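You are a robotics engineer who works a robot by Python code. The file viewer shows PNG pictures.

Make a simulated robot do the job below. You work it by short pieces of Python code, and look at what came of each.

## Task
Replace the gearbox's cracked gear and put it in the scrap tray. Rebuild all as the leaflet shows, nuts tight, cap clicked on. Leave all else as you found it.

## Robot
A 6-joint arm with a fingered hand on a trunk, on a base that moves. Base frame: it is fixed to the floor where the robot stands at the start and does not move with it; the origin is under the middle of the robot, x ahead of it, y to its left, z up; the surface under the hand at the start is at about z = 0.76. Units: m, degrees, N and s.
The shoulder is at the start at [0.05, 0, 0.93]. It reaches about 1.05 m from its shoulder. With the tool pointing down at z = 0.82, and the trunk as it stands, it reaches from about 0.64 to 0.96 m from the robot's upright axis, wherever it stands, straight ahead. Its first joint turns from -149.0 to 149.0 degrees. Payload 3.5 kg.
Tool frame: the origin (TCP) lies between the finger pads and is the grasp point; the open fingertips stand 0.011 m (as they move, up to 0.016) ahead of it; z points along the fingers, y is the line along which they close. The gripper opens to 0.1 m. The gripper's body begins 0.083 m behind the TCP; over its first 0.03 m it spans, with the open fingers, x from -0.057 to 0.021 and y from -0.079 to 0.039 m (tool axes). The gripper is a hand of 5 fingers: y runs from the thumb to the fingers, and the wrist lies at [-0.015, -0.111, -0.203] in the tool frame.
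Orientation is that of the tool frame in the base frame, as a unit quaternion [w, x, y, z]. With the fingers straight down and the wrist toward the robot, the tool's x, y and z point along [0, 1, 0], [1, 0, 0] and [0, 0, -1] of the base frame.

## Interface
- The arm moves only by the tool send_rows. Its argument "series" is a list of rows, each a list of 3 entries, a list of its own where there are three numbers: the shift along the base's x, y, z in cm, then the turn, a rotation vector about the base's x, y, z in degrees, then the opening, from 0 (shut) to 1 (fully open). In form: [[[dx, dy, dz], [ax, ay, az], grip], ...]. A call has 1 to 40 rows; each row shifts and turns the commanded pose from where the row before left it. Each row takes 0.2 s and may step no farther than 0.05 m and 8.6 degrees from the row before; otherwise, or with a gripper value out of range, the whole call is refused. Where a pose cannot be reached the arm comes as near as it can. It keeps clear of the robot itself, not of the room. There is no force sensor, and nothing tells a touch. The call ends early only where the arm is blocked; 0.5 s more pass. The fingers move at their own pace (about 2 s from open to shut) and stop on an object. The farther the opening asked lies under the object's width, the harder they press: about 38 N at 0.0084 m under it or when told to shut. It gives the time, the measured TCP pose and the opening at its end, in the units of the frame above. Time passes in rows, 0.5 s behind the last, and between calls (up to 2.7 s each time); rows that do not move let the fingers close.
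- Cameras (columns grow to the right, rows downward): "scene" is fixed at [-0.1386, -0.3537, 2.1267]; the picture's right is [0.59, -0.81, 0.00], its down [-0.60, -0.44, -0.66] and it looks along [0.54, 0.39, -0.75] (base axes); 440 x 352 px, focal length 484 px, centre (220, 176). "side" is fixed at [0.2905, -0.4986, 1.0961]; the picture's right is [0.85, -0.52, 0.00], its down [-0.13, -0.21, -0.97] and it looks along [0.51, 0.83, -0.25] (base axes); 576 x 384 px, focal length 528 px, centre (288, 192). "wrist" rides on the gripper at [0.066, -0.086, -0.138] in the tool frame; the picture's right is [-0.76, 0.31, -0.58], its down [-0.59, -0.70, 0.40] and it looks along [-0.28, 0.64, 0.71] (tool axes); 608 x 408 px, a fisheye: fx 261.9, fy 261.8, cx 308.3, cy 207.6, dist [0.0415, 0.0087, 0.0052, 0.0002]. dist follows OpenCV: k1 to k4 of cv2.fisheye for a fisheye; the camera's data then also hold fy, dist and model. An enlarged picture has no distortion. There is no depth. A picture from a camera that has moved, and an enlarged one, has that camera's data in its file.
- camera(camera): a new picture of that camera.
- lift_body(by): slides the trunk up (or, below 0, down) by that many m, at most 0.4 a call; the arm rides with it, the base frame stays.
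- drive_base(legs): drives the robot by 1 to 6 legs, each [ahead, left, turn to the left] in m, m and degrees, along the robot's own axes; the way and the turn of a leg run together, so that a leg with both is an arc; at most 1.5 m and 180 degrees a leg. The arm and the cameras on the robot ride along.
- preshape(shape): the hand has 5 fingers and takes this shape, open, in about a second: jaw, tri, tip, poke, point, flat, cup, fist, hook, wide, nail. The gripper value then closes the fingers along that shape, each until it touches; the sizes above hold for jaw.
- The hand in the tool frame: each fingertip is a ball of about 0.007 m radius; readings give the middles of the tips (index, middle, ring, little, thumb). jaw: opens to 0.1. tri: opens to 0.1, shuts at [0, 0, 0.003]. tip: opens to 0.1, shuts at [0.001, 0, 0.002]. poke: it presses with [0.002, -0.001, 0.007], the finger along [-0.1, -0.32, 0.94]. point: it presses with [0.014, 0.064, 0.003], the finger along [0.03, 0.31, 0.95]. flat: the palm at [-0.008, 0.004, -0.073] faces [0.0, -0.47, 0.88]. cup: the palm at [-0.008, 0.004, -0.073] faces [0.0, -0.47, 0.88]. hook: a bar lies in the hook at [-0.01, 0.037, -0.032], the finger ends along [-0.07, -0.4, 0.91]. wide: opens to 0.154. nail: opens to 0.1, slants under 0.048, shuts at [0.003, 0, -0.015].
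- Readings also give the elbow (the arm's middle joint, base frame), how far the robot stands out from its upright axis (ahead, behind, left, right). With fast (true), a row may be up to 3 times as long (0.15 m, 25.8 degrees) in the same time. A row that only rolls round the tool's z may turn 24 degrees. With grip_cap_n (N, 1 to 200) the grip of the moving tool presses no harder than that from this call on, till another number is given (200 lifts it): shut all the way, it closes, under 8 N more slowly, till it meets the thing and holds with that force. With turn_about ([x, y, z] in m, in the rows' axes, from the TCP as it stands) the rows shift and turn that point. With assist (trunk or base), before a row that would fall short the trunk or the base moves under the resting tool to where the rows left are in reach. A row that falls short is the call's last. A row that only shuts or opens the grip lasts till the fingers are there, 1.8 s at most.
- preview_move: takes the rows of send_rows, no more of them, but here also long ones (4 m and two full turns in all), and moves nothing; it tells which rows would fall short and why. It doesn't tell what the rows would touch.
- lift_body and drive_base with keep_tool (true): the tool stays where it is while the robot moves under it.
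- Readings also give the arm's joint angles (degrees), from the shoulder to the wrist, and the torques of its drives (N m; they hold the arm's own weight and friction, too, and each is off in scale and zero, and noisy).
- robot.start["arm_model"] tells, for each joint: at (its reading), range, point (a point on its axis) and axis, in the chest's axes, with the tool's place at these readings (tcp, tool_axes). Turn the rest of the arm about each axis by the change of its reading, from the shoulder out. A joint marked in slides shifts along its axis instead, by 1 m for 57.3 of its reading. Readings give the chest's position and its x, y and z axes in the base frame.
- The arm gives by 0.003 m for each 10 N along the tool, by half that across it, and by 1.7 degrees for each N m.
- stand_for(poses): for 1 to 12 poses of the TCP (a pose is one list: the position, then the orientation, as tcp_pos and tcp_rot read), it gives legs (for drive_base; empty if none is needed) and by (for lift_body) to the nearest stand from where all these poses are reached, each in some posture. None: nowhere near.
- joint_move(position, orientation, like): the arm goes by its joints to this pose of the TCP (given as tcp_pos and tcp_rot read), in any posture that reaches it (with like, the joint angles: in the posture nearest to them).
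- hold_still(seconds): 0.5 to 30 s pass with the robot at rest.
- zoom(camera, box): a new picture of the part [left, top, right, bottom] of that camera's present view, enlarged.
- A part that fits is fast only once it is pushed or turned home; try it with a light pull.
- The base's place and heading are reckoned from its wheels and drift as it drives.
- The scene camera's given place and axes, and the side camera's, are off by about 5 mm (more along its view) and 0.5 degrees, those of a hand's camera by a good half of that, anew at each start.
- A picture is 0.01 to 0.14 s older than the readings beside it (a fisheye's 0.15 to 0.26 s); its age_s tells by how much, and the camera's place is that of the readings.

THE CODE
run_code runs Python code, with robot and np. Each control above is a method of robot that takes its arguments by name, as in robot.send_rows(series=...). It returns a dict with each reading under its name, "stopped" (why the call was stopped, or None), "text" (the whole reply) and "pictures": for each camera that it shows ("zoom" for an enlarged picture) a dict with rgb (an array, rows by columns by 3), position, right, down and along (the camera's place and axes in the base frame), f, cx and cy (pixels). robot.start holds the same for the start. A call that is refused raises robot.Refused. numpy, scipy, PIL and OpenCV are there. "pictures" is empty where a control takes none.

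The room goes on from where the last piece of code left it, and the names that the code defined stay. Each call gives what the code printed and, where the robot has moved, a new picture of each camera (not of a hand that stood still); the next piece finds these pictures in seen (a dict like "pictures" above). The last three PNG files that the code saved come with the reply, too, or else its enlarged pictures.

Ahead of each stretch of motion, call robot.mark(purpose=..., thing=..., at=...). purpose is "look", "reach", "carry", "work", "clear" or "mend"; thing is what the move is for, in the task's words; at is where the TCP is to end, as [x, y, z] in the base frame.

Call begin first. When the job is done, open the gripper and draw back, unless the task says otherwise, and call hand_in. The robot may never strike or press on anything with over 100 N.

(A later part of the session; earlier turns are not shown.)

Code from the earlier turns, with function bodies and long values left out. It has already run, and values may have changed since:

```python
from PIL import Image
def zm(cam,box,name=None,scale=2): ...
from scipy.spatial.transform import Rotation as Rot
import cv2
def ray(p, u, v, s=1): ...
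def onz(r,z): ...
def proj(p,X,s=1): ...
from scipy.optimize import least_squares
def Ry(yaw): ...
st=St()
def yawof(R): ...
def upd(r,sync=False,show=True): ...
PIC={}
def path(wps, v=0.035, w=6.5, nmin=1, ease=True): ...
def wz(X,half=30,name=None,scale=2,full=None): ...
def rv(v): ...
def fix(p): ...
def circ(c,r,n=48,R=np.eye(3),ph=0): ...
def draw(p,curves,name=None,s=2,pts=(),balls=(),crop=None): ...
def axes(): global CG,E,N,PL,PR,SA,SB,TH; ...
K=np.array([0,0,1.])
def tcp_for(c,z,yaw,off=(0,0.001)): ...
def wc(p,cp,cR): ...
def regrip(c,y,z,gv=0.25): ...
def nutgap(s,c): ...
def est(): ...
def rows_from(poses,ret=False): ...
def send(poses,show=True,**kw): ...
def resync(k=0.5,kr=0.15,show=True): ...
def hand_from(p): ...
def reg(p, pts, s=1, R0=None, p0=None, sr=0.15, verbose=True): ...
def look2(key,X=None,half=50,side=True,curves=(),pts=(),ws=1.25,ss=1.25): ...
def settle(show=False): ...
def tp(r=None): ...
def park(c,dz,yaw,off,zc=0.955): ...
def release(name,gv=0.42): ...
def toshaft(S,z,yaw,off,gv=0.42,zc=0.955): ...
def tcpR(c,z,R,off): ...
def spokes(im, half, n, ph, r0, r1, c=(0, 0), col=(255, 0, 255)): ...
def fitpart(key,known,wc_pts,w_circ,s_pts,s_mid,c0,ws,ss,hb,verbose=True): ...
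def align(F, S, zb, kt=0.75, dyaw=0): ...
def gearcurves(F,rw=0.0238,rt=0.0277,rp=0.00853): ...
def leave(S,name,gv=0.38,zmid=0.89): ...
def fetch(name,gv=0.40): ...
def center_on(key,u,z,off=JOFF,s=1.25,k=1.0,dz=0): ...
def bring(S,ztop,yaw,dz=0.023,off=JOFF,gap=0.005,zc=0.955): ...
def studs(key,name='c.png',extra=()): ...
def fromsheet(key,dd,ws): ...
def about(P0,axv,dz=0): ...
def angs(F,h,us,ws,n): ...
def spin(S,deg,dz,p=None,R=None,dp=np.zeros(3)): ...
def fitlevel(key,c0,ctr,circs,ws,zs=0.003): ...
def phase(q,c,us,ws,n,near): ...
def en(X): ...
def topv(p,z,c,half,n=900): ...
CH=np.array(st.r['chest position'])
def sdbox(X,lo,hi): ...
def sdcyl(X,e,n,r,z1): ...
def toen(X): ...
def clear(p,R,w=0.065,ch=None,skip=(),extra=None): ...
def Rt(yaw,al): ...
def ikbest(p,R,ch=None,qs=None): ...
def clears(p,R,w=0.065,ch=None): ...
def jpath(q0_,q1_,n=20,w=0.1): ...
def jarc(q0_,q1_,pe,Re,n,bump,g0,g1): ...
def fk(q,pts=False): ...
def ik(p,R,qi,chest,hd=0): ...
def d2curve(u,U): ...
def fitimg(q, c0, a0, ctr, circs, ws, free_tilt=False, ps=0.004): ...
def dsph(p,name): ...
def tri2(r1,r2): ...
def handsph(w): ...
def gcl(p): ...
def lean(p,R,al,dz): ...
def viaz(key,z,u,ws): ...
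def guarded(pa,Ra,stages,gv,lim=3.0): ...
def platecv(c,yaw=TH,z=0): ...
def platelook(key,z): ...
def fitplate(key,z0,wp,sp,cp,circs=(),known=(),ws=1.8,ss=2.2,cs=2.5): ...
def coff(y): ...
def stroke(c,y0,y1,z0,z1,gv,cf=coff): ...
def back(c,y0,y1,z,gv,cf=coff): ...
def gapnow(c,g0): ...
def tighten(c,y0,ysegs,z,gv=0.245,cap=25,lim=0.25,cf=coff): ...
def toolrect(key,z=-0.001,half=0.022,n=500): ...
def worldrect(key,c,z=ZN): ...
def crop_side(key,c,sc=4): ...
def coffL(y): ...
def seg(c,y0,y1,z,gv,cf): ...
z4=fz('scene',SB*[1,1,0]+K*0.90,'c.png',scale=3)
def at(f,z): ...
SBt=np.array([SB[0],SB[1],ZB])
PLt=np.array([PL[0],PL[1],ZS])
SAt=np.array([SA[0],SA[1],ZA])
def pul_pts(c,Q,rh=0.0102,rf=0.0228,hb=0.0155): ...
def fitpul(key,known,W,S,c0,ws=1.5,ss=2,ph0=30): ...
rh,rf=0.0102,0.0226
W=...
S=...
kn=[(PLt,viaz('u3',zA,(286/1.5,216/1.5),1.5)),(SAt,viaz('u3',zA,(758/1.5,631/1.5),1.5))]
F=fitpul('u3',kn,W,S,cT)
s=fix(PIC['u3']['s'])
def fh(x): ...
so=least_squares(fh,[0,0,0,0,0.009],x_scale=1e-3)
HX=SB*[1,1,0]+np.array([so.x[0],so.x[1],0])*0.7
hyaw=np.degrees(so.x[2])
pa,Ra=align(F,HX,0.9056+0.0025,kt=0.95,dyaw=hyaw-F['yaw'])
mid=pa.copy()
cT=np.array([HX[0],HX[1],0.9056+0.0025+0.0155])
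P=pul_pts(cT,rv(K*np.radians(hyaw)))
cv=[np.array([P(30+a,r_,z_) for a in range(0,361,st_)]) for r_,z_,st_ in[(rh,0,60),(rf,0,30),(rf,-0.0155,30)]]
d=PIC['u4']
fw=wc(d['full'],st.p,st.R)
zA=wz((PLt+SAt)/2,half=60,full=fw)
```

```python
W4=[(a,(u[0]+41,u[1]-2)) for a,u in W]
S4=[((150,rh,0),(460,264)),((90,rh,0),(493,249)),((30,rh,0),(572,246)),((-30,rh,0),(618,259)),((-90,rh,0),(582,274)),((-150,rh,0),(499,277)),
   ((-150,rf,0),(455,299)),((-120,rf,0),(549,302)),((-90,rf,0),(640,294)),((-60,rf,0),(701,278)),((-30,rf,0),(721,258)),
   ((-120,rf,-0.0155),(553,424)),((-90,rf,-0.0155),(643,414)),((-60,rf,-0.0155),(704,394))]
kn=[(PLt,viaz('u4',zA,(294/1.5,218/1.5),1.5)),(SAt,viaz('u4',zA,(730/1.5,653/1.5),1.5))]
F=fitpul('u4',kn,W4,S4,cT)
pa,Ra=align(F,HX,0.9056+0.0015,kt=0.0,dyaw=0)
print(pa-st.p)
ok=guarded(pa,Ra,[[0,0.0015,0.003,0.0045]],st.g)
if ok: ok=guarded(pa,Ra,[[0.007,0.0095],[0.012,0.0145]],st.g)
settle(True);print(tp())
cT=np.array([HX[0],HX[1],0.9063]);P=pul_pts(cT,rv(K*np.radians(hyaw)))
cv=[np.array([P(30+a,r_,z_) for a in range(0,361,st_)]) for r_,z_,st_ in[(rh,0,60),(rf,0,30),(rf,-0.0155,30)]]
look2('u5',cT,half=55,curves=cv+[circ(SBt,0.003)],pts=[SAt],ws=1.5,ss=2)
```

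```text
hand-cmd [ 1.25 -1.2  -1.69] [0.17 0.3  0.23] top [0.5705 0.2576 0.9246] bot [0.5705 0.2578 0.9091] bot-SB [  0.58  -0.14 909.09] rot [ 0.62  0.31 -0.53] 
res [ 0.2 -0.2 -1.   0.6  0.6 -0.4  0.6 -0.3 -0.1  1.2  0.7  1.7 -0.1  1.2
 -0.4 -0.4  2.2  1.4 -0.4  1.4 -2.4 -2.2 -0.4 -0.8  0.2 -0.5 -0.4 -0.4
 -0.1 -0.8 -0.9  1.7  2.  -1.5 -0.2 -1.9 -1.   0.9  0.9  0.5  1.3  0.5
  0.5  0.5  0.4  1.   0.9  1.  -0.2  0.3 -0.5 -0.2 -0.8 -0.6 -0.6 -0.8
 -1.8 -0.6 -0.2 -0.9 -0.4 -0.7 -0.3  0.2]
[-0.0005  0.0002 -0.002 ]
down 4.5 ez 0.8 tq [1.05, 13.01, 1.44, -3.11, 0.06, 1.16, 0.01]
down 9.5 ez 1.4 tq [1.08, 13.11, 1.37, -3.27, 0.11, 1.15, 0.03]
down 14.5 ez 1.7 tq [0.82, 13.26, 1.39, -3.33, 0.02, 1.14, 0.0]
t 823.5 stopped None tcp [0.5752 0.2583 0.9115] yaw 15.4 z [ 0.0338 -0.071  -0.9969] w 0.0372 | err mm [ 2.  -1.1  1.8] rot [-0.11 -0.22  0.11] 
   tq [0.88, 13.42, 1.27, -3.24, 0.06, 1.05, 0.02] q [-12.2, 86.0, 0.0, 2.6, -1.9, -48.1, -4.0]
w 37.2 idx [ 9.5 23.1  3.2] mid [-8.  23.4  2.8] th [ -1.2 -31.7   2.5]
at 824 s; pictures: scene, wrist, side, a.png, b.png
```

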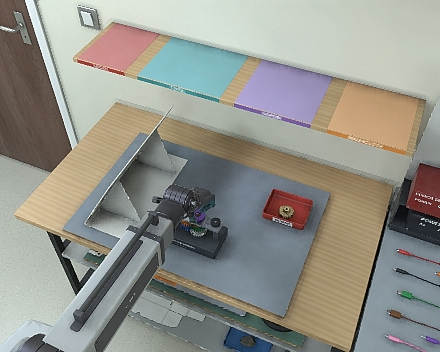

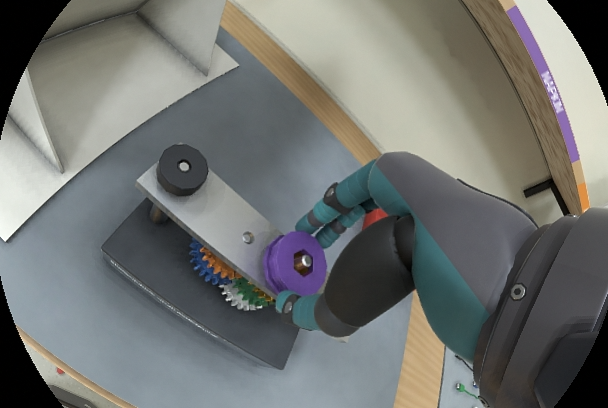

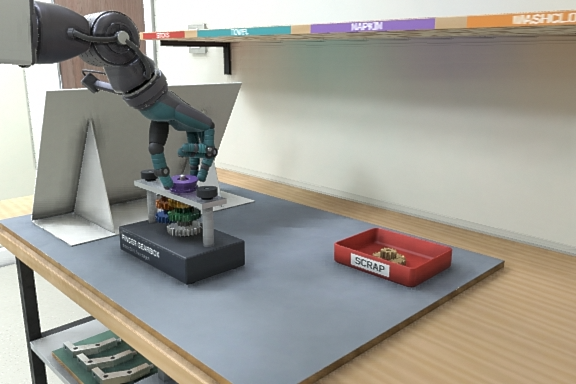

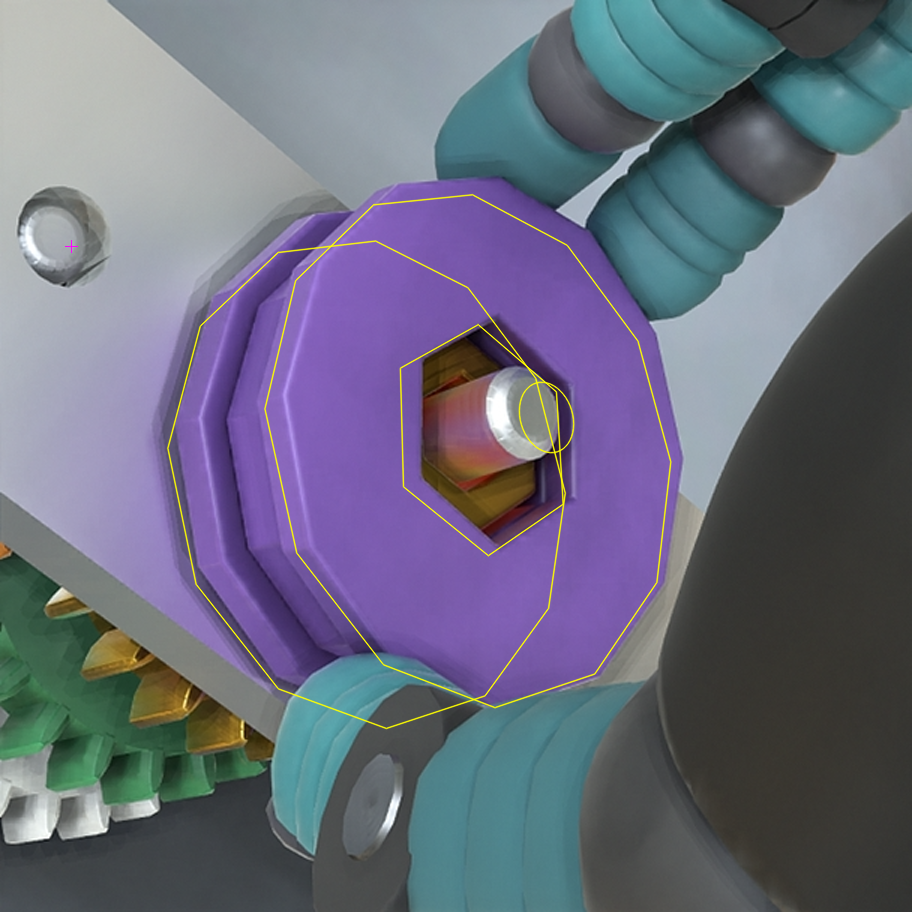

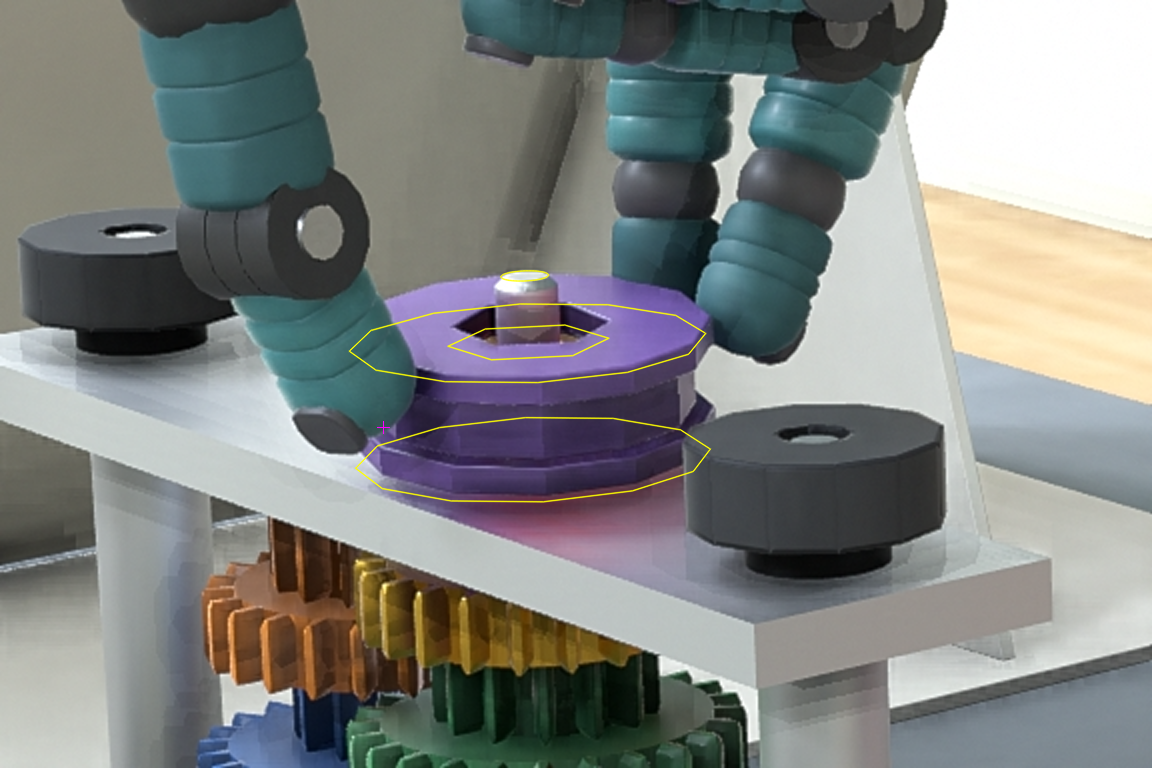

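```python
pb=st.p.copy()+np.array([-0.0003,0,0])
ok=guarded(pb,st.R,[[0.0015,0.003]],st.g)
robot.mark(purpose='clear',thing='pulley',at=[float(x) for x in st.p])
send([(st.p,st.R,0.54)],show=False);settle(True);print(tp())
look2('u6',cT,half=55,curves=cv+[circ(SBt,0.003)],pts=[SAt],ws=1.5,ss=2)
draw(PIC['pul0']['s'],cv,'c.png',s=2);None
```

```text
down 3.0 ez 1.9 tq [1.09, 13.26, 1.43, -3.72, 0.09, 0.85, 0.01]
t 826.3 stopped None tcp [0.5738 0.2579 0.9087] yaw 15.4 z [ 0.0338 -0.071  -0.9969] w 0.0559 | err mm [ 0.9 -1.5  2. ] rot [-0.11 -0.22  0.11] 
   tq [1.03, 12.96, 1.21, -3.61, 0.05, 1.05, 0.01] q [-12.1, 85.7, 0.0, 2.6, -1.9, -47.8, -4.0]
w 55.9 idx [ 8.6 34.1  4.5] mid [-8.  34.1  4.3] th [  0.7 -35.    2.6]
at 826 s; pictures: scene, wrist, side, a.png, b.png, c.png
```

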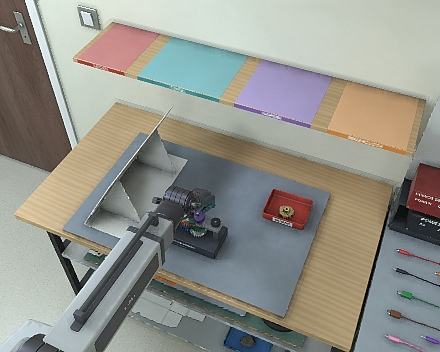

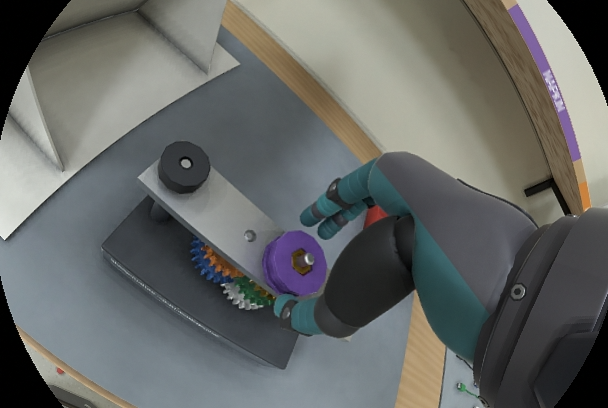

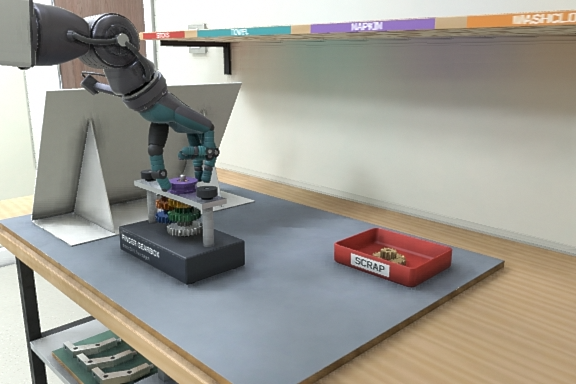

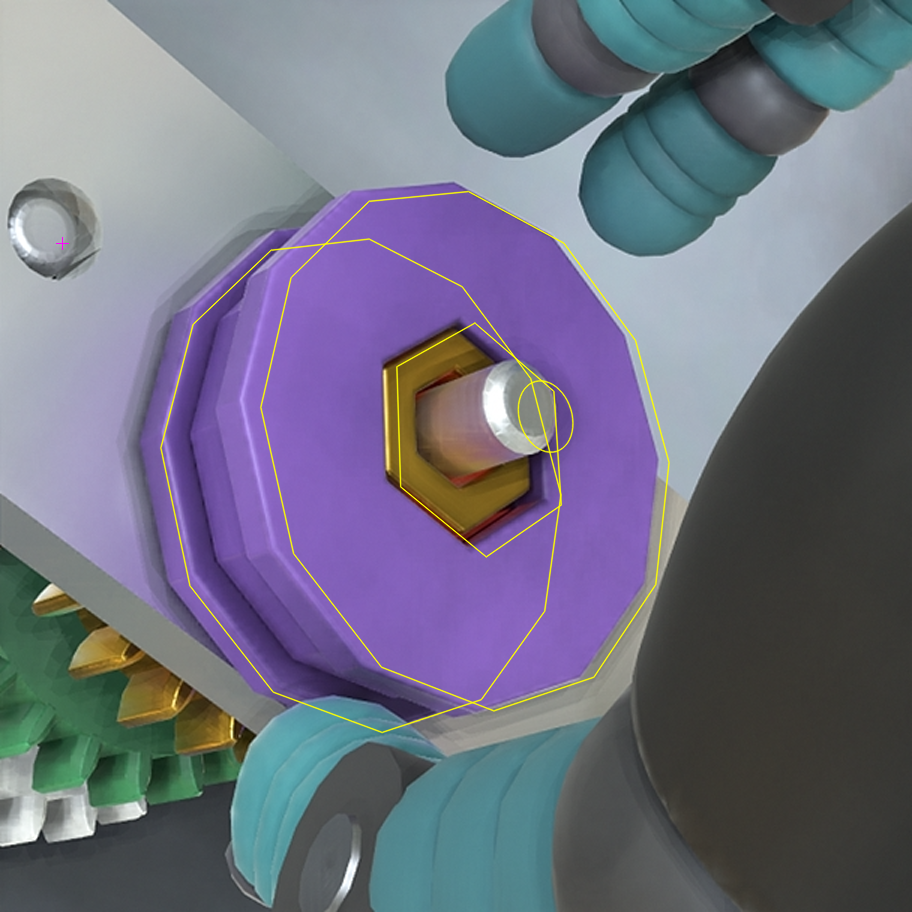

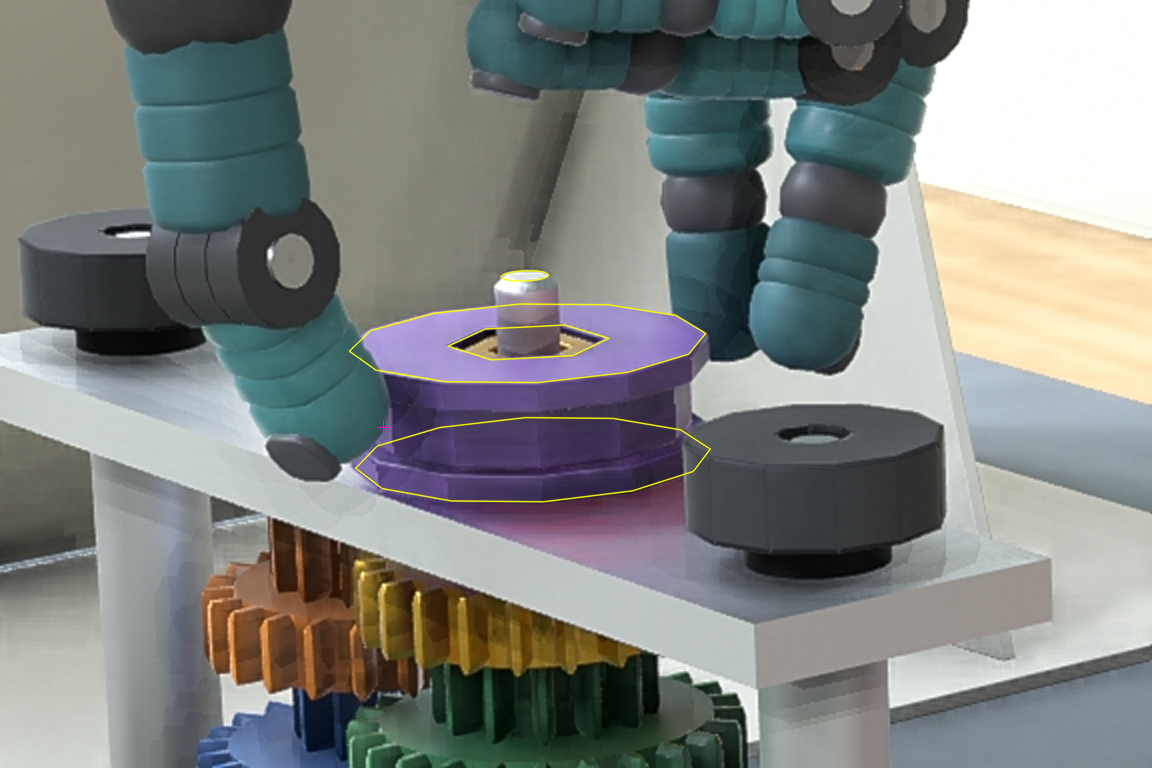

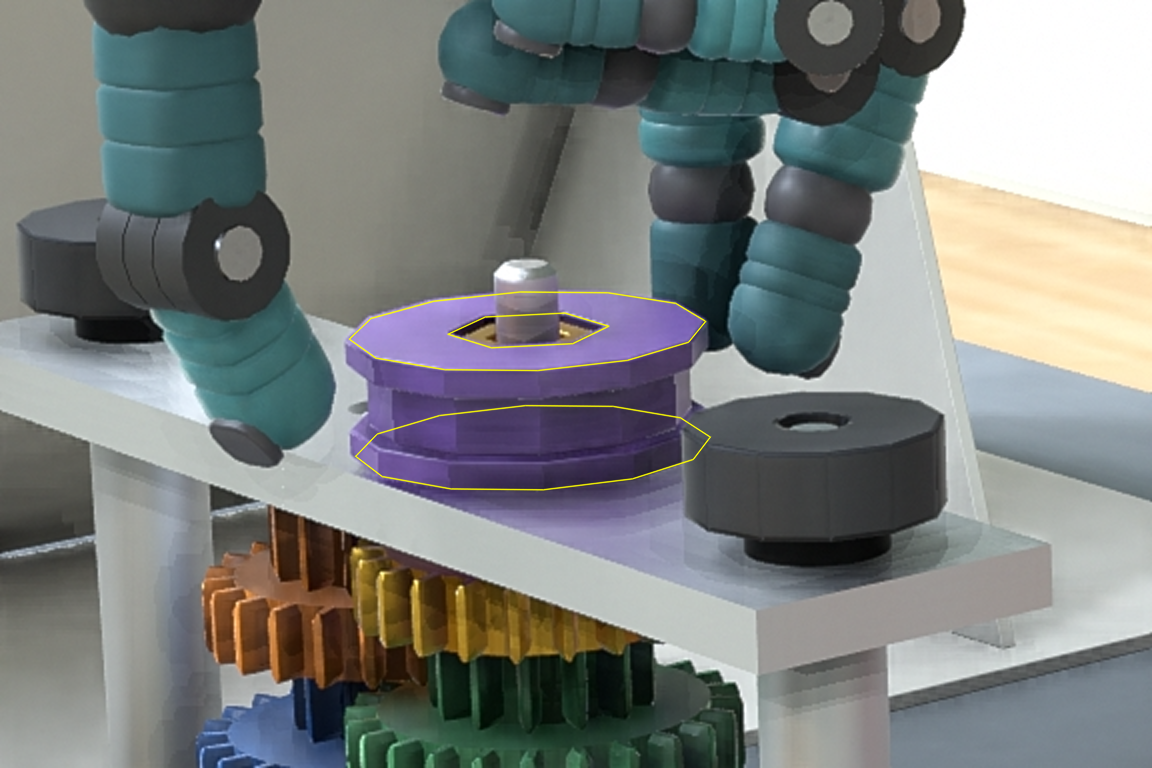

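```python
print(st.r['text'])
print(robot.start['arm_model'])
def R2q(R): q_=Rot.from_matrix(R).as_quat();return [float(q_[3]),float(q_[0]),float(q_[1]),float(q_[2])]
CAP=np.array([0.202,0.305,0])
for yw in (0,20,40):
    r=robot.stand_for(poses=[[0.202,0.305,0.0]+R2q(Ry(yw)),[0.202,0.305,0.1]+R2q(Ry(yw))]);print(yw,r['text'])
```

```text
t: 826.3
tcp_pos: [0.5738, 0.2579, 0.9087]
tcp_rot: [0.035, 0.606, 0.795, -0.018]
width: 0.0559
shape: tri
fingertips: [[0.0086, 0.0341, 0.0045], [-0.008, 0.0341, 0.0043], [-0.0225, -0.0173, -0.0411], [-0.0343, -0.0159, -0.0487], [0.0007, -0.035, 0.0026]]
joint angles: [-12.1, 85.7, 0.0, 2.6, -1.9, -47.8, -4.0]
joint torques: [1.03, 12.96, 1.21, -3.61, 0.05, 1.05, 0.01]
elbow: [0.3668, 0.2068, 1.1186]
trunk travel left (down, up): [-0.645, 0.065]
robot x, y, heading: [-0.095, 0.1218, -0.2]
stands out: [0.736, 0.343, 0.31, 0.31]
chest position: [-0.0977, 0.1203, 1.149]
chest axes: [[1.0, -0.0027, 0.0007], [0.0027, 1.0, -0.0009], [-0.0007, 0.0009, 1.0]]
{'at': [14.96, 112.91, 0.0, 9.13, 9.17, -77.01, -14.12], 'range': [[-147.0, 147.0], [38.0, 138.0], [0.0, 0.0], [0.0, 19.0], [-164.0, 164.0], [-115.0, 115.0], [-172.0, 172.0]], 'point': [[0.0505, -0.0003, -0.1297], [0.0505, -0.0003, 0.0003], [0.371, -0.086, 0.1402], [0.5307, -0.1287, 0.2099], [0.5307, -0.1287, 0.2099], [0.6197, -0.1525, 0.2488], [0.6588, -0.1525, 0.1968]], 'axis': [[-0.0006, 0.0003, -1.0], [-0.2582, -0.9661, -0.0002], [0.0, 0.0, 0.0], [0.8901, -0.238, 0.3887], [0.8901, -0.238, 0.3887], [-0.1951, -0.9697, -0.147], [0.6014, 0.0002, -0.799]], 'slides': [False, False, False, True, False, False, False], 'tcp': [0.7308, -0.1374, 0.0458], 'tool_axes': [[0.0001, 1.0, 0.0003], [1.0, -0.0001, -0.0005], [-0.0005, 0.0003, -1.0]]}
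0 legs: [[-0.075, -0.15, 0.0]]
by: -0.5
20 legs: [[-0.15, -0.075, 0.0]]
by: -0.5
40 legs: [[-0.15, -0.075, 0.0]]
by: -0.5
at 826 s; pictures: scene, wrist, side
```

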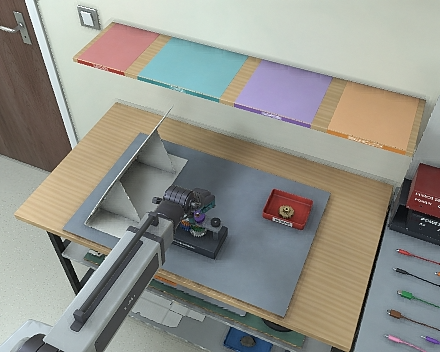

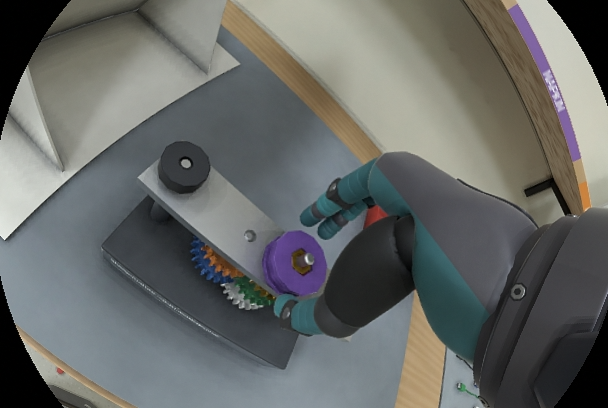

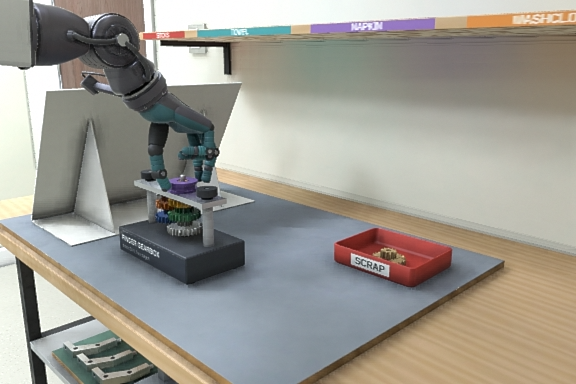

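```python
ks=[k for k in PIC if 'full' in PIC[k]]
print([(k,round(yawof(PIC[k]['cR']))) for k in ks if abs(yawof(PIC[k]['cR'])-12)>30])
im=np.vstack([np.hstack([cv2.resize(PIC[k]['s']['rgb'],(576,384)),cv2.resize(PIC[k]['w']['rgb'],(384,384))]) for k in ['cap_g','cap_up']]);Image.fromarray(im).save('a.png')
for k in ['cap_g','cap_up','cap_dn']: print(k,PIC[k]['cp'],(PIC[k]['tips'][[0,1,4]]*1000).round(1).tolist())
cand=sorted([k for k in ks if abs(yawof(PIC[k]['cR'])-12)>30],key=lambda k:yawof(PIC[k]['cR']))
sel=[cand[i] for i in np.linspace(0,len(cand)-1,4).astype(int)];print(sel)
Image.fromarray(np.vstack([np.hstack([PIC[k]['full']['rgb'] for k in sel[:2]]),np.hstack([PIC[k]['full']['rgb'] for k in sel[2:]])])).save('b.png')
z=zm('wrist',[30,340,98,408],'c.png',1)
```

```text
[('nR0', -108), ('nR2', -43), ('nR3', 132), ('o0', 66), ('o1', 65), ('o_g', 43), ('o_up', 43), ('o_dn', 43), ('g0', 43), ('g_up', 43), ('b0', 43), ('b_up', 43), ('t0', 43), ('t_g', 43), ('t_up', 43), ('w4', 43), ('b1', 43), ('b2', 43), ('b4', 43), ('b5', 43), ('m0', 43), ('m1', 43), ('m2', 43), ('m3', 46), ('g1', 43), ('g2', 51), ('f0', 75), ('f1', 75), ('f2', 75), ('f3', 75), ('o2', 143), ('o3', 141), ('o4', 141), ('k0', 60), ('k1', 60), ('k2', 130), ('l0', 60), ('l1', 146), ('l2', 146)]
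cap_g [0.5687 0.2566 0.9205] [[7.8, 17.5, 3.5], [-8.6, 10.7, 3.0], [0.5, -13.0, 2.0]]
cap_up [0.5687 0.2566 0.9485] [[8.8, 21.0, 4.4], [-9.3, 1.8, 0.1], [-0.1, -9.0, -0.3]]
cap_dn [0.5999 0.0973 0.7867] [[5.0, 8.8, 1.7], [-9.5, -3.4, 0.9], [1.9, 0.9, 0.5]]
['nR0', 't_up', 'k1', 'l2']
at 826 s; pictures: a.png, b.png, c.png
```

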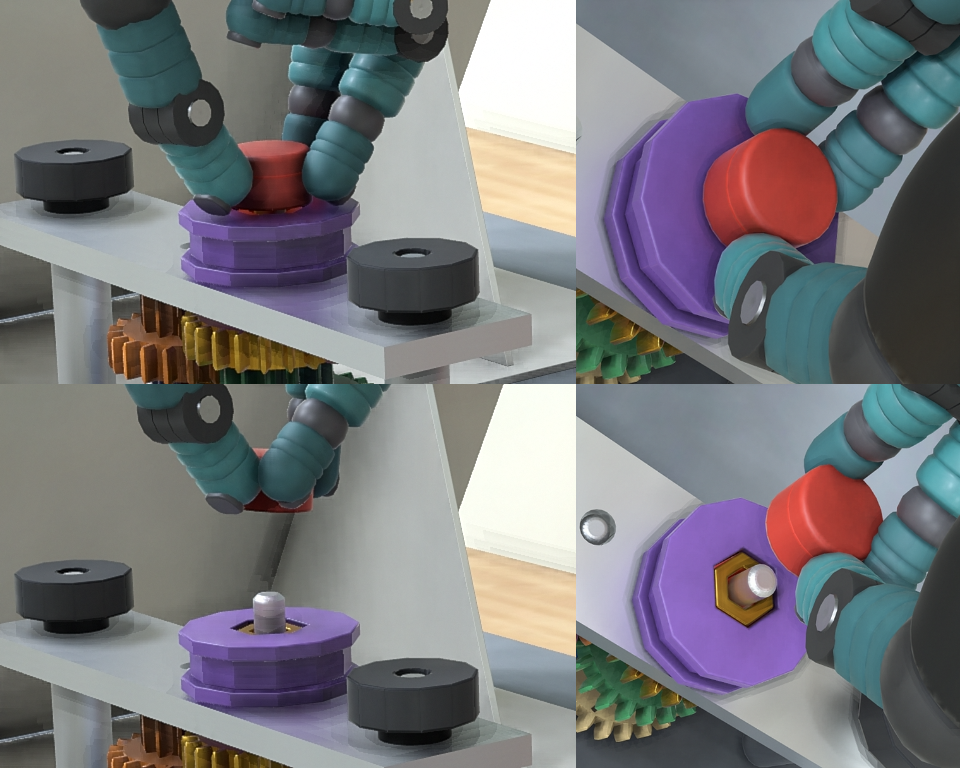

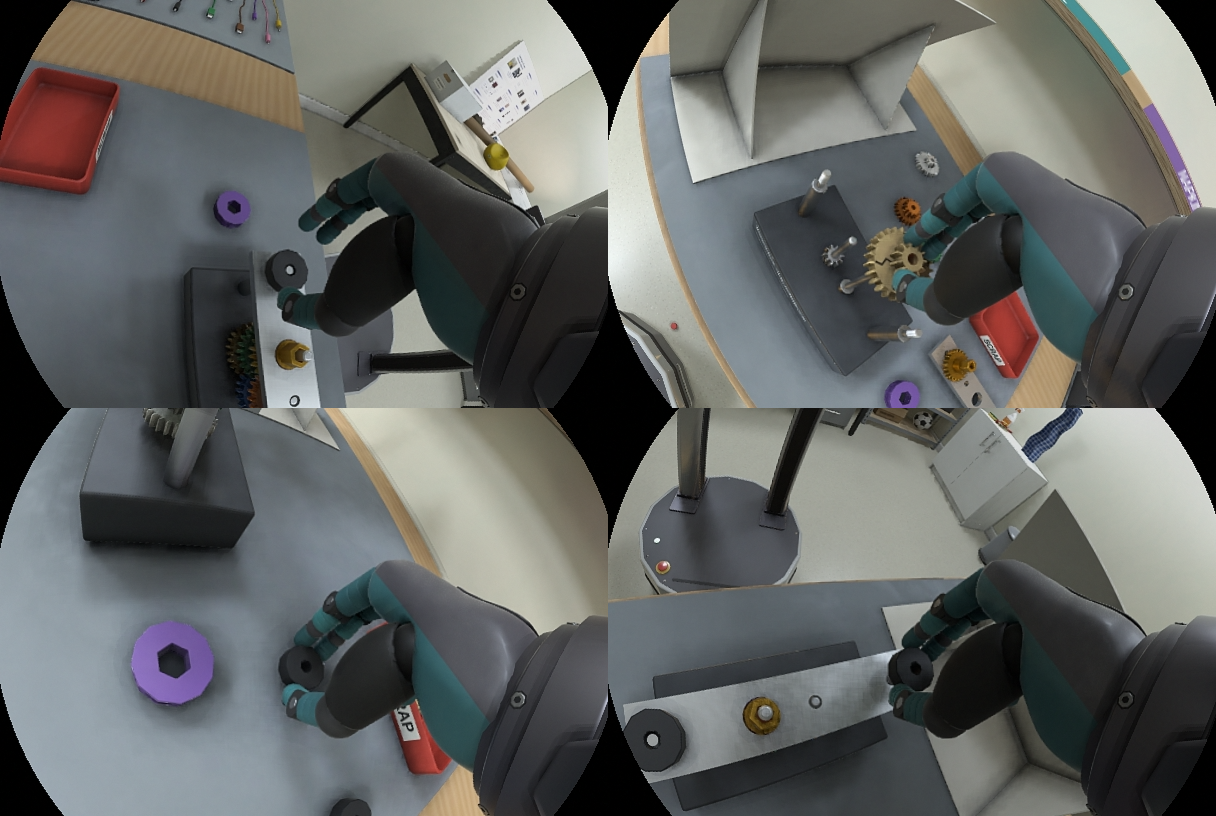

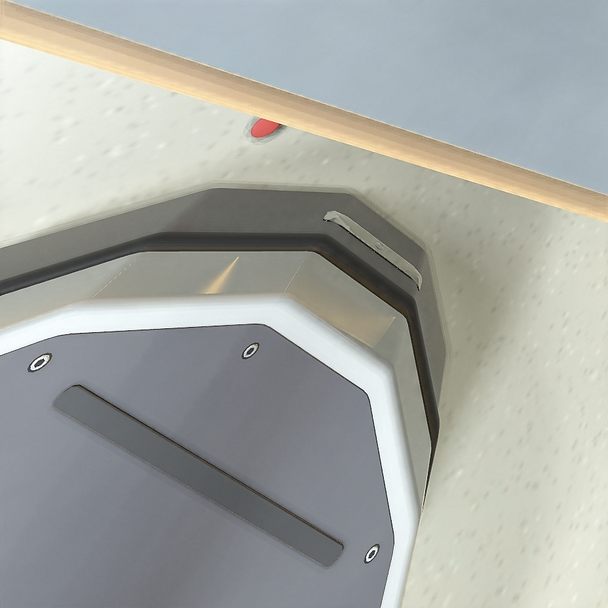

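```python
d=PIC['l2'];f=fix(wc(d['full'],d['cp'],d['cR']))
for u in [(325,57),(355,115),(243,28),(372,150),(215,10)]: print(u,onz(ray(f,*u),0))
for back in (0.3,0.35,0.4):
  for dz in (0.4,0.55,0.62):
    ch=CH+np.array([-back,0,-dz])
    for yw in (13,):
        print(back,dz,yw,[ik(CAP+K*z_,Ry(yw),[-12,60,0,6,0,-20,0],ch)[0].round(0).tolist() for z_ in (-0.005,0.06)],ik(CAP+K*(0.97-dz),Ry(yw),st.q,ch))
print([k for k in PIC if k.startswith('n') and k[1].isdigit()])
for k in ['n0','n1','n2','n3','g4']:
    d=PIC[k];print(k,d['cp'],d['tcp'],(d['tips'][[0,1,4]]*1000).round(1).tolist())
```

```text
(325, 57) [-1.7989  1.7425  0.    ]
(355, 115) [-0.9872  1.8882  0.    ]
(243, 28) [-1.6177  0.7822  0.    ]
(372, 150) [-0.6071  1.9635  0.    ]
(215, 10) [-1.7572  0.513   0.    ]
0.3 0.4 13 [[-18.0, 40.0, 0.0, 14.0, -42.0, -5.0, 46.0], [-18.0, 44.0, 0.0, 11.0, -24.0, -8.0, 28.0]] (array([-18.1689,  93.4496,   0.    ,   0.    ,  -3.6059, -59.2116,
         5.9104]), np.float64(0.05075922728281561))
0.3 0.55 13 [[-18.0, 49.0, 0.0, 8.0, -14.0, -13.0, 18.0], [-18.0, 54.0, 0.0, 6.0, -10.0, -18.0, 14.0]] (array([-18.1689,  93.4496,   0.    ,   0.    ,  -3.6059, -59.2116,
         5.9104]), np.float64(0.05075922728281561))
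0.3 0.62 13 [[-18.0, 55.0, 0.0, 5.0, -10.0, -18.0, 14.0], [-18.0, 60.0, 0.0, 3.0, -8.0, -24.0, 11.0]] (array([-18.1689,  93.4496,   0.    ,   0.    ,  -3.6059, -59.2116,
         5.9104]), np.float64(0.05075922728281561))
0.35 0.4 13 [[-16.0, 43.0, 0.0, 16.0, -19.0, -6.0, 21.0], [-16.0, 47.0, 0.0, 13.0, -12.0, -10.0, 15.0]] (array([-16.4469,  92.6493,   0.    ,   2.053 ,  -2.5363, -55.6943,
         4.1677]), np.float64(3.0998907334340327e-09))
0.35 0.55 13 [[-16.0, 52.0, 0.0, 10.0, -8.0, -15.0, 10.0], [-16.0, 57.0, 0.0, 8.0, -6.0, -20.0, 8.0]] (array([-16.4469,  92.6493,   0.    ,   2.053 ,  -2.5363, -55.6943,
         4.1677]), np.float64(3.0998907334340327e-09))
0.35 0.62 13 [[-16.0, 57.0, 0.0, 8.0, -6.0, -20.0, 8.0], [-16.0, 63.0, 0.0, 6.0, -5.0, -26.0, 7.0]] (array([-16.4469,  92.6493,   0.    ,   2.053 ,  -2.5363, -55.6943,
         4.1677]), np.float64(3.0998907334340327e-09))
0.4 0.4 13 [[-15.0, 46.0, 0.0, 18.0, -8.0, -9.0, 9.0], [-15.0, 49.0, 0.0, 15.0, -6.0, -12.0, 7.0]] (array([-15.0076,  92.4263,   0.    ,   4.8084,  -1.4925, -55.421 ,
         2.4348]), np.float64(7.894828808809794e-13))
0.4 0.55 13 [[-15.0, 55.0, 0.0, 12.0, -4.0, -18.0, 5.0], [-15.0, 59.0, 0.0, 10.0, -3.0, -22.0, 5.0]] (array([-15.0076,  92.4263,   0.    ,   4.8084,  -1.4925, -55.421 ,
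         2.4348]), np.float64(7.894828808809794e-13))
0.4 0.62 13 [[-15.0, 60.0, 0.0, 10.0, -3.0, -23.0, 5.0], [-15.0, 65.0, 0.0, 8.0, -3.0, -28.0, 4.0]] (array([-15.0076,  92.4263,   0.    ,   4.8084,  -1.4925, -55.421 ,
         2.4348]), np.float64(7.894828808809794e-13))
['n0', 'n1', 'n2', 'n3']
n0 [0.5985 0.0025 0.811 ] [0.5984 0.0008 0.8118] [[1.9, 28.1, -13.8], [-8.5, -11.9, -31.7], [0.9, -28.3, -12.1]]
n1 [0.5993 0.0043 0.7815] [0.5991 0.0023 0.7813] [[1.7, 25.7, -13.3], [-8.5, -11.9, -31.7], [0.6, -26.2, -15.1]]
n2 [0.5986 0.0045 0.7772] [0.598  0.0029 0.7791] [[2.8, 19.0, -14.5], [-8.2, -15.6, -45.5], [2.3, -19.9, -14.8]]
n3 [0.5986 0.0045 0.7932] [0.5993 0.003  0.7948] [[2.8, 19.0, -14.5], [-8.2, -15.6, -45.5], [2.3, -19.9, -14.8]]
g4 [0.5712 0.2578 0.9238] [0.5728 0.2573 0.9247] [[2.8, 19.0, -14.5], [-8.5, -14.3, -45.3], [2.3, -19.9, -14.8]]
at 826 s; pictures: none, as the robot has not moved
```

```python
a=st.p.copy();pU=np.array([0.552,0.303,0.975]);RU=Ry(13)
wp=[(a+K*0.03,st.R,0.56),(pU,RU,0.56)]
ps=path(wp,v=0.03)
print([(round(clear(p_,R_,0.056,skip=('pul','B'))[0]*1000)) for p_,R_,g_ in ps])
robot.mark(purpose='clear',thing='pulley',at=[float(x) for x in pU])
send(ps,show=True)
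look2('pre_drive',SBt,half=55,curves=[circ(SBt,0.003)],pts=[SAt],ws=1.5,ss=2)
robot.mark(purpose='mend',thing='red cap',at=[0.202,0.303,0.975])
r=robot.drive_base(legs=[[-0.35,0,0]]);upd(r,sync=True);print(r['text'])
fw=robot.camera(camera='wrist')['pictures']['wrist'];Image.fromarray(cv2.resize(fw['rgb'],None,fx=2,fy=2,interpolation=cv2.INTER_CUBIC)).save('a.png')
zc=wz(CAP+K*0.007,half=34,name='b.png',scale=1,full=fw)
```

```text
[15, 31, 48, 63, 72, 75]
t 828.6 stopped None tcp [0.5527 0.2992 0.9762] yaw 12.9 z [ 0.0031 -0.0025 -1.    ] w 0.0567 | err mm [ 0.7 -3.8  1.2] rot [-0.14 -0.18 -0.09] 
   tq [0.93, 12.84, 1.14, -0.31, 0.11, 0.99, -0.01] q [-16.1, 93.4, 0.0, 2.1, -2.2, -56.6, 3.5]
t 831.2 stopped None tcp [0.1958 0.3019 0.9768] yaw 12.9 z [ 0.0031 -0.0025 -1.    ] w 0.0567 | err mm [0. 0. 0.] rot [0. 0. 0.] 
   tq [0.82, 12.68, 1.07, 0.06, 0.08, 0.97, 0.0] q [-16.1, 93.4, 0.0, 2.1, -2.2, -56.5, 3.5]
t: 831.2
tcp_pos: [0.1958, 0.3019, 0.9768]
tcp_rot: [0.002, 0.623, 0.782, 0.0]
width: 0.0567
shape: tri
fingertips: [[0.0085, 0.0345, 0.0035], [-0.008, 0.0341, 0.0043], [-0.0225, -0.0173, -0.0411], [-0.0343, -0.0159, -0.0487], [-0.0002, -0.0359, 0.0037]]
joint angles: [-16.1, 93.4, 0.0, 2.1, -2.2, -56.5, 3.5]
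joint torques: [0.82, 12.68, 1.07, 0.06, 0.08, 0.97, 0.0]
elbow: [-0.0038, 0.2361, 1.1744]
trunk travel left (down, up): [-0.645, 0.065]
robot x, y, heading: [-0.4503, 0.1198, -0.0]
stands out: [0.716, 0.346, 0.31, 0.31]
chest position: [-0.4544, 0.1191, 1.1486]
chest axes: [[1.0, -0.0024, 0.0009], [0.0024, 1.0, -0.001], [-0.0009, 0.001, 1.0]]
at 831 s; pictures: scene, wrist, side, a.png, b.png
```

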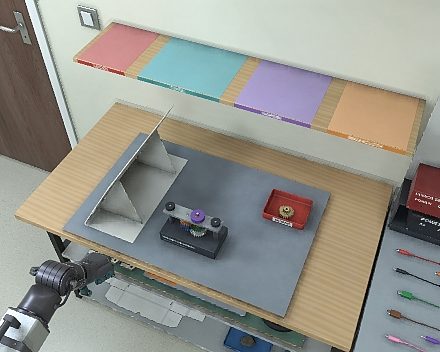

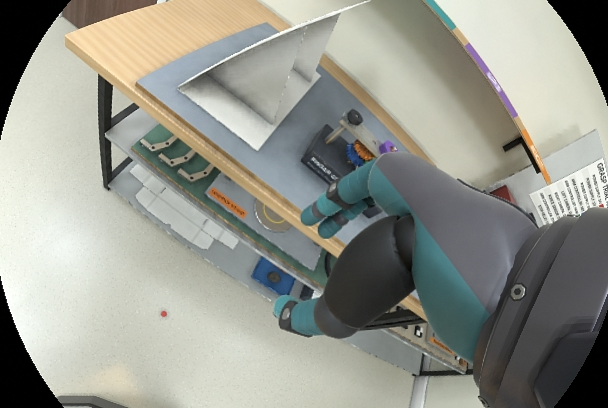

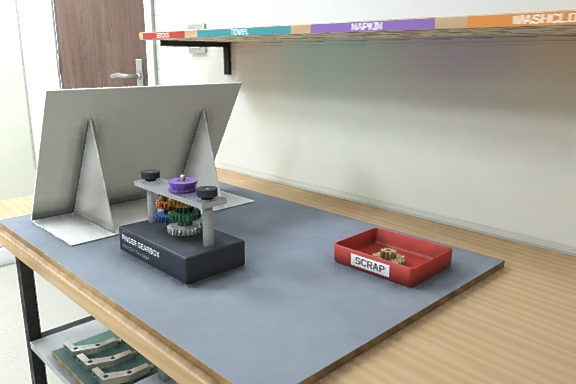

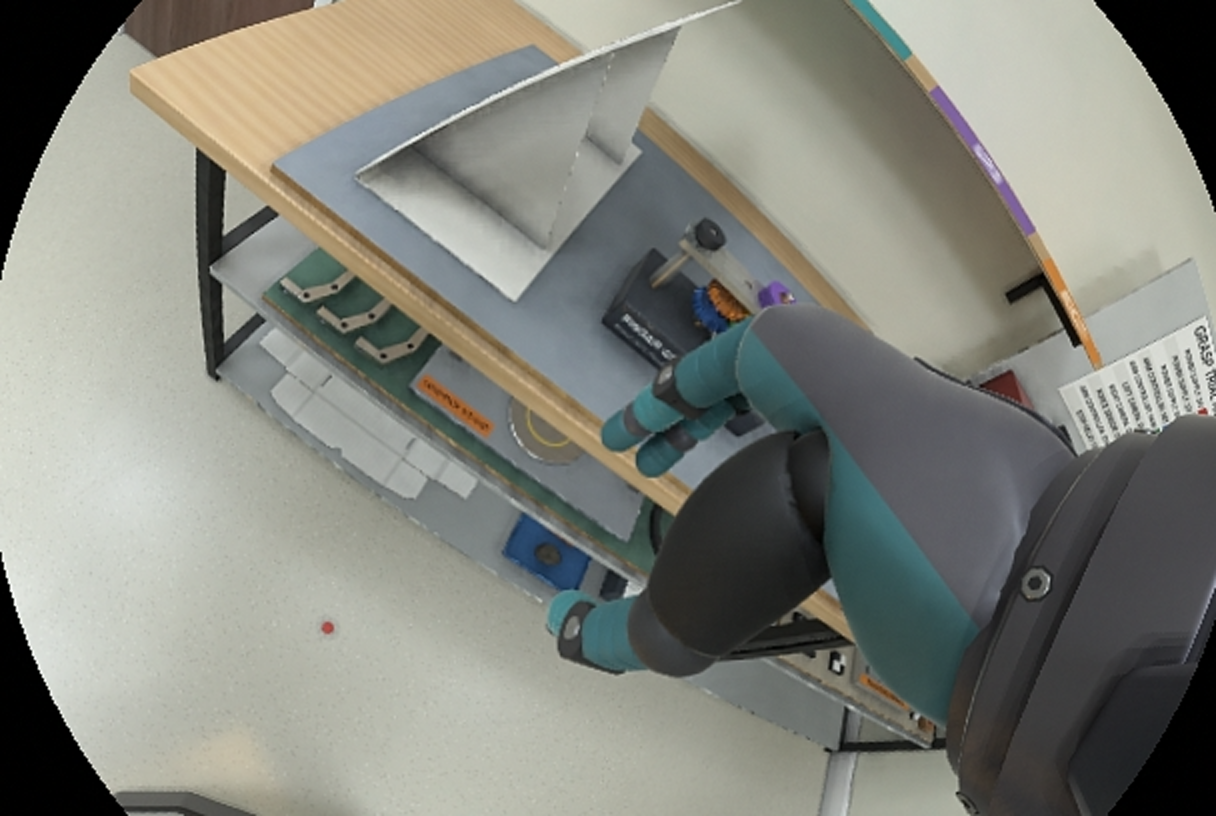

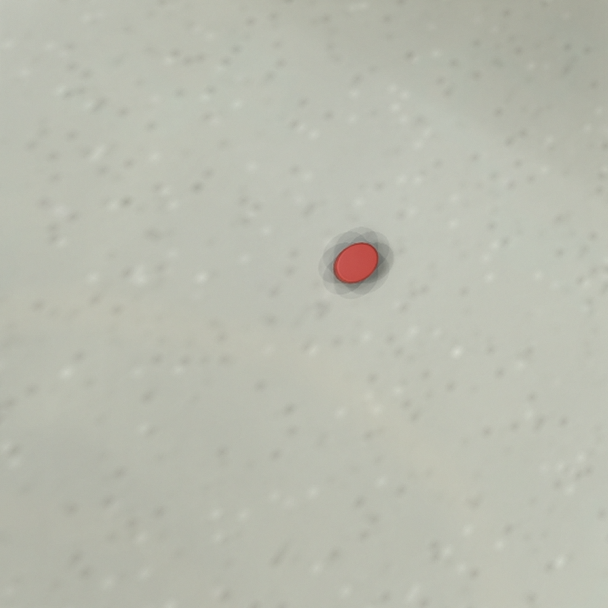

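```python
q=fix(wc(zc,st.p,st.R));CAP=onz(ray(q,356,263),0.014);print('cap',CAP)
f=fix(wc(fw,st.p,st.R))
for u,z_ in [((131,72),0.765),((400,288),0.765),((680,490),0.765),((215,380),0.0),((830,750),0.0)]: print(u,onz(ray(f,*u,2),z_))
robot.mark(purpose='mend',thing='red cap',at=[float(st.p[0]),float(st.p[1]),0.377])
r=robot.lift_body(by=-0.4);upd(r,sync=True)
if not r['stopped']:
    r=robot.lift_body(by=-0.2);upd(r,sync=True)
print(r['text'])
fw=robot.camera(camera='wrist')['pictures']['wrist']
zc=wz(CAP,half=34,name='b.png',scale=1,full=fw)
```

```text
cap [0.2065 0.3035 0.014 ]
(131, 72) [0.2707 0.8446 0.765 ]
(400, 288) [0.3491 0.4939 0.765 ]
(680, 490) [0.4303 0.1876 0.765 ]
(215, 380) [0.3706 0.8505 0.    ]
(830, 750) [ 0.8438 -1.2095  0.    ]
t 836.5 stopped None tcp [0.1967 0.3012 0.5771] yaw 12.9 z [ 0.0003 -0.0028 -1.    ] w 0.0567 | err mm [0. 0. 0.] rot [0. 0. 0.] 
   tq [1.13, 12.38, 1.1, -0.31, 0.09, 1.11, -0.01] q [-16.1, 93.2, 0.0, 2.1, -2.2, -56.3, 3.5]
t 839.5 stopped None tcp [0.1956 0.3016 0.3781] yaw 12.9 z [ 0.0031 -0.0025 -1.    ] w 0.0567 | err mm [0. 0. 0.] rot [0. 0. 0.] 
   tq [0.56, 12.45, 1.07, -0.38, 0.0, 1.1, 0.06] q [-16.1, 93.6, 0.0, 2.1, -2.2, -56.7, 3.5]
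t: 839.5
tcp_pos: [0.1956, 0.3016, 0.3781]
tcp_rot: [0.002, 0.623, 0.782, 0.0]
width: 0.0567
shape: tri
fingertips: [[0.0085, 0.0345, 0.0035], [-0.008, 0.0341, 0.0043], [-0.0225, -0.0173, -0.0411], [-0.0343, -0.0159, -0.0487], [-0.0002, -0.0359, 0.0037]]
joint angles: [-16.1, 93.6, 0.0, 2.1, -2.2, -56.7, 3.5]
joint torques: [0.56, 12.45, 1.07, -0.38, 0.0, 1.1, 0.06]
elbow: [-0.0052, 0.2361, 0.5761]
trunk travel left (down, up): [-0.045, 0.665]
robot x, y, heading: [-0.4499, 0.1198, -0.0]
stands out: [0.716, 0.346, 0.31, 0.31]
chest position: [-0.454, 0.1185, 0.5482]
chest axes: [[1.0, -0.0025, 0.0007], [0.0025, 1.0, -0.001], [-0.0007, 0.001, 1.0]]
at 840 s; pictures: scene, wrist, side, b.png
```

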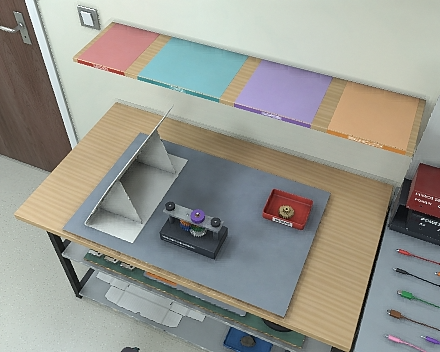

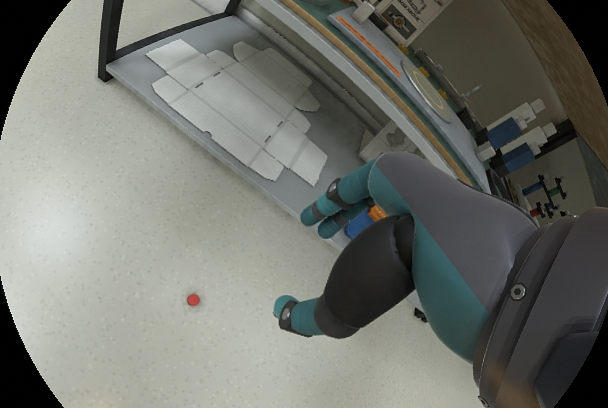

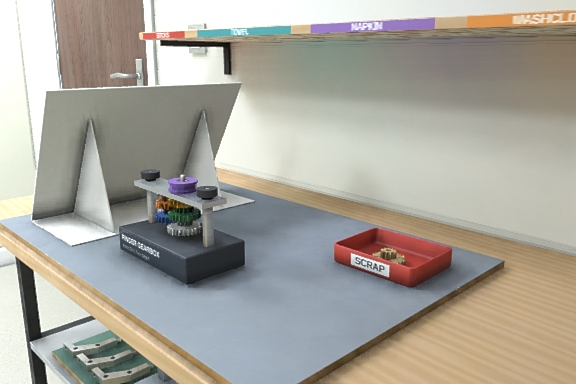

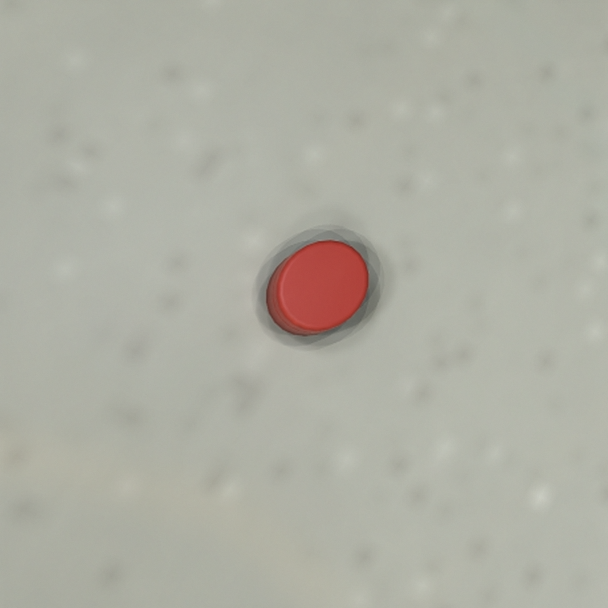

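```python
q=fix(wc(zc,st.p,st.R));CAP=onz(ray(q,323,286),0.014);print('cap',CAP)
CH0=CH.copy()
r=robot.preshape(shape='nail');upd(r,show=False);st.g=1.0
NO=(0.0025,-0.0004)
p,R=tcp_for(CAP,0.022,13,off=NO)
robot.mark(purpose='reach',thing='red cap',at=[float(p[0]),float(p[1]),-0.005])
ps=path([(p+K*0.12,R,0.4),(p,R,0.36)],v=0.04)
pv=robot.preview_move(series=rows_from(ps+[(p-K*0.03,R,0.36)]));print(pv['text'])
if 'every row is in reach' in pv['text']:
    send(ps,show=False,grip_cap_n=8);settle();settle(True);print(tp())
    look2('c0',CAP,half=45,side=False,curves=[circ(CAP,0.011),circ(CAP-K*0.014,0.011)],pts=[CAP],ws=1.5)
```

```text
cap [0.2032 0.3063 0.014 ]
every row is in reach
fingertips at the last pose, as now bent (base frame): [[0.258, 0.317, -0.009], [0.198, 0.293, 0.017], [0.193, 0.277, 0.032], [0.197, 0.268, 0.039], [0.148, 0.29, -0.011]]
t 844.6 stopped None tcp [0.2034 0.3035 0.0218] yaw 12.9 z [ 0.0031 -0.0025 -1.    ] w 0.0358 | err mm [-0.8 -0.4 -0.2] rot [-0.14 -0.18 -0.09] 
   tq [0.94, 13.0, 1.1, -14.57, 0.06, 0.97, 0.0] q [-16.2, 58.2, 0.0, 7.8, -5.2, -21.4, 7.2]
w 35.8 idx [  2.5  24.6 -14.1] mid [ -8.5 -11.9 -33.4] th [  1.8 -26.1 -14.5]
at 845 s; pictures: scene, wrist, side, a.png
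```

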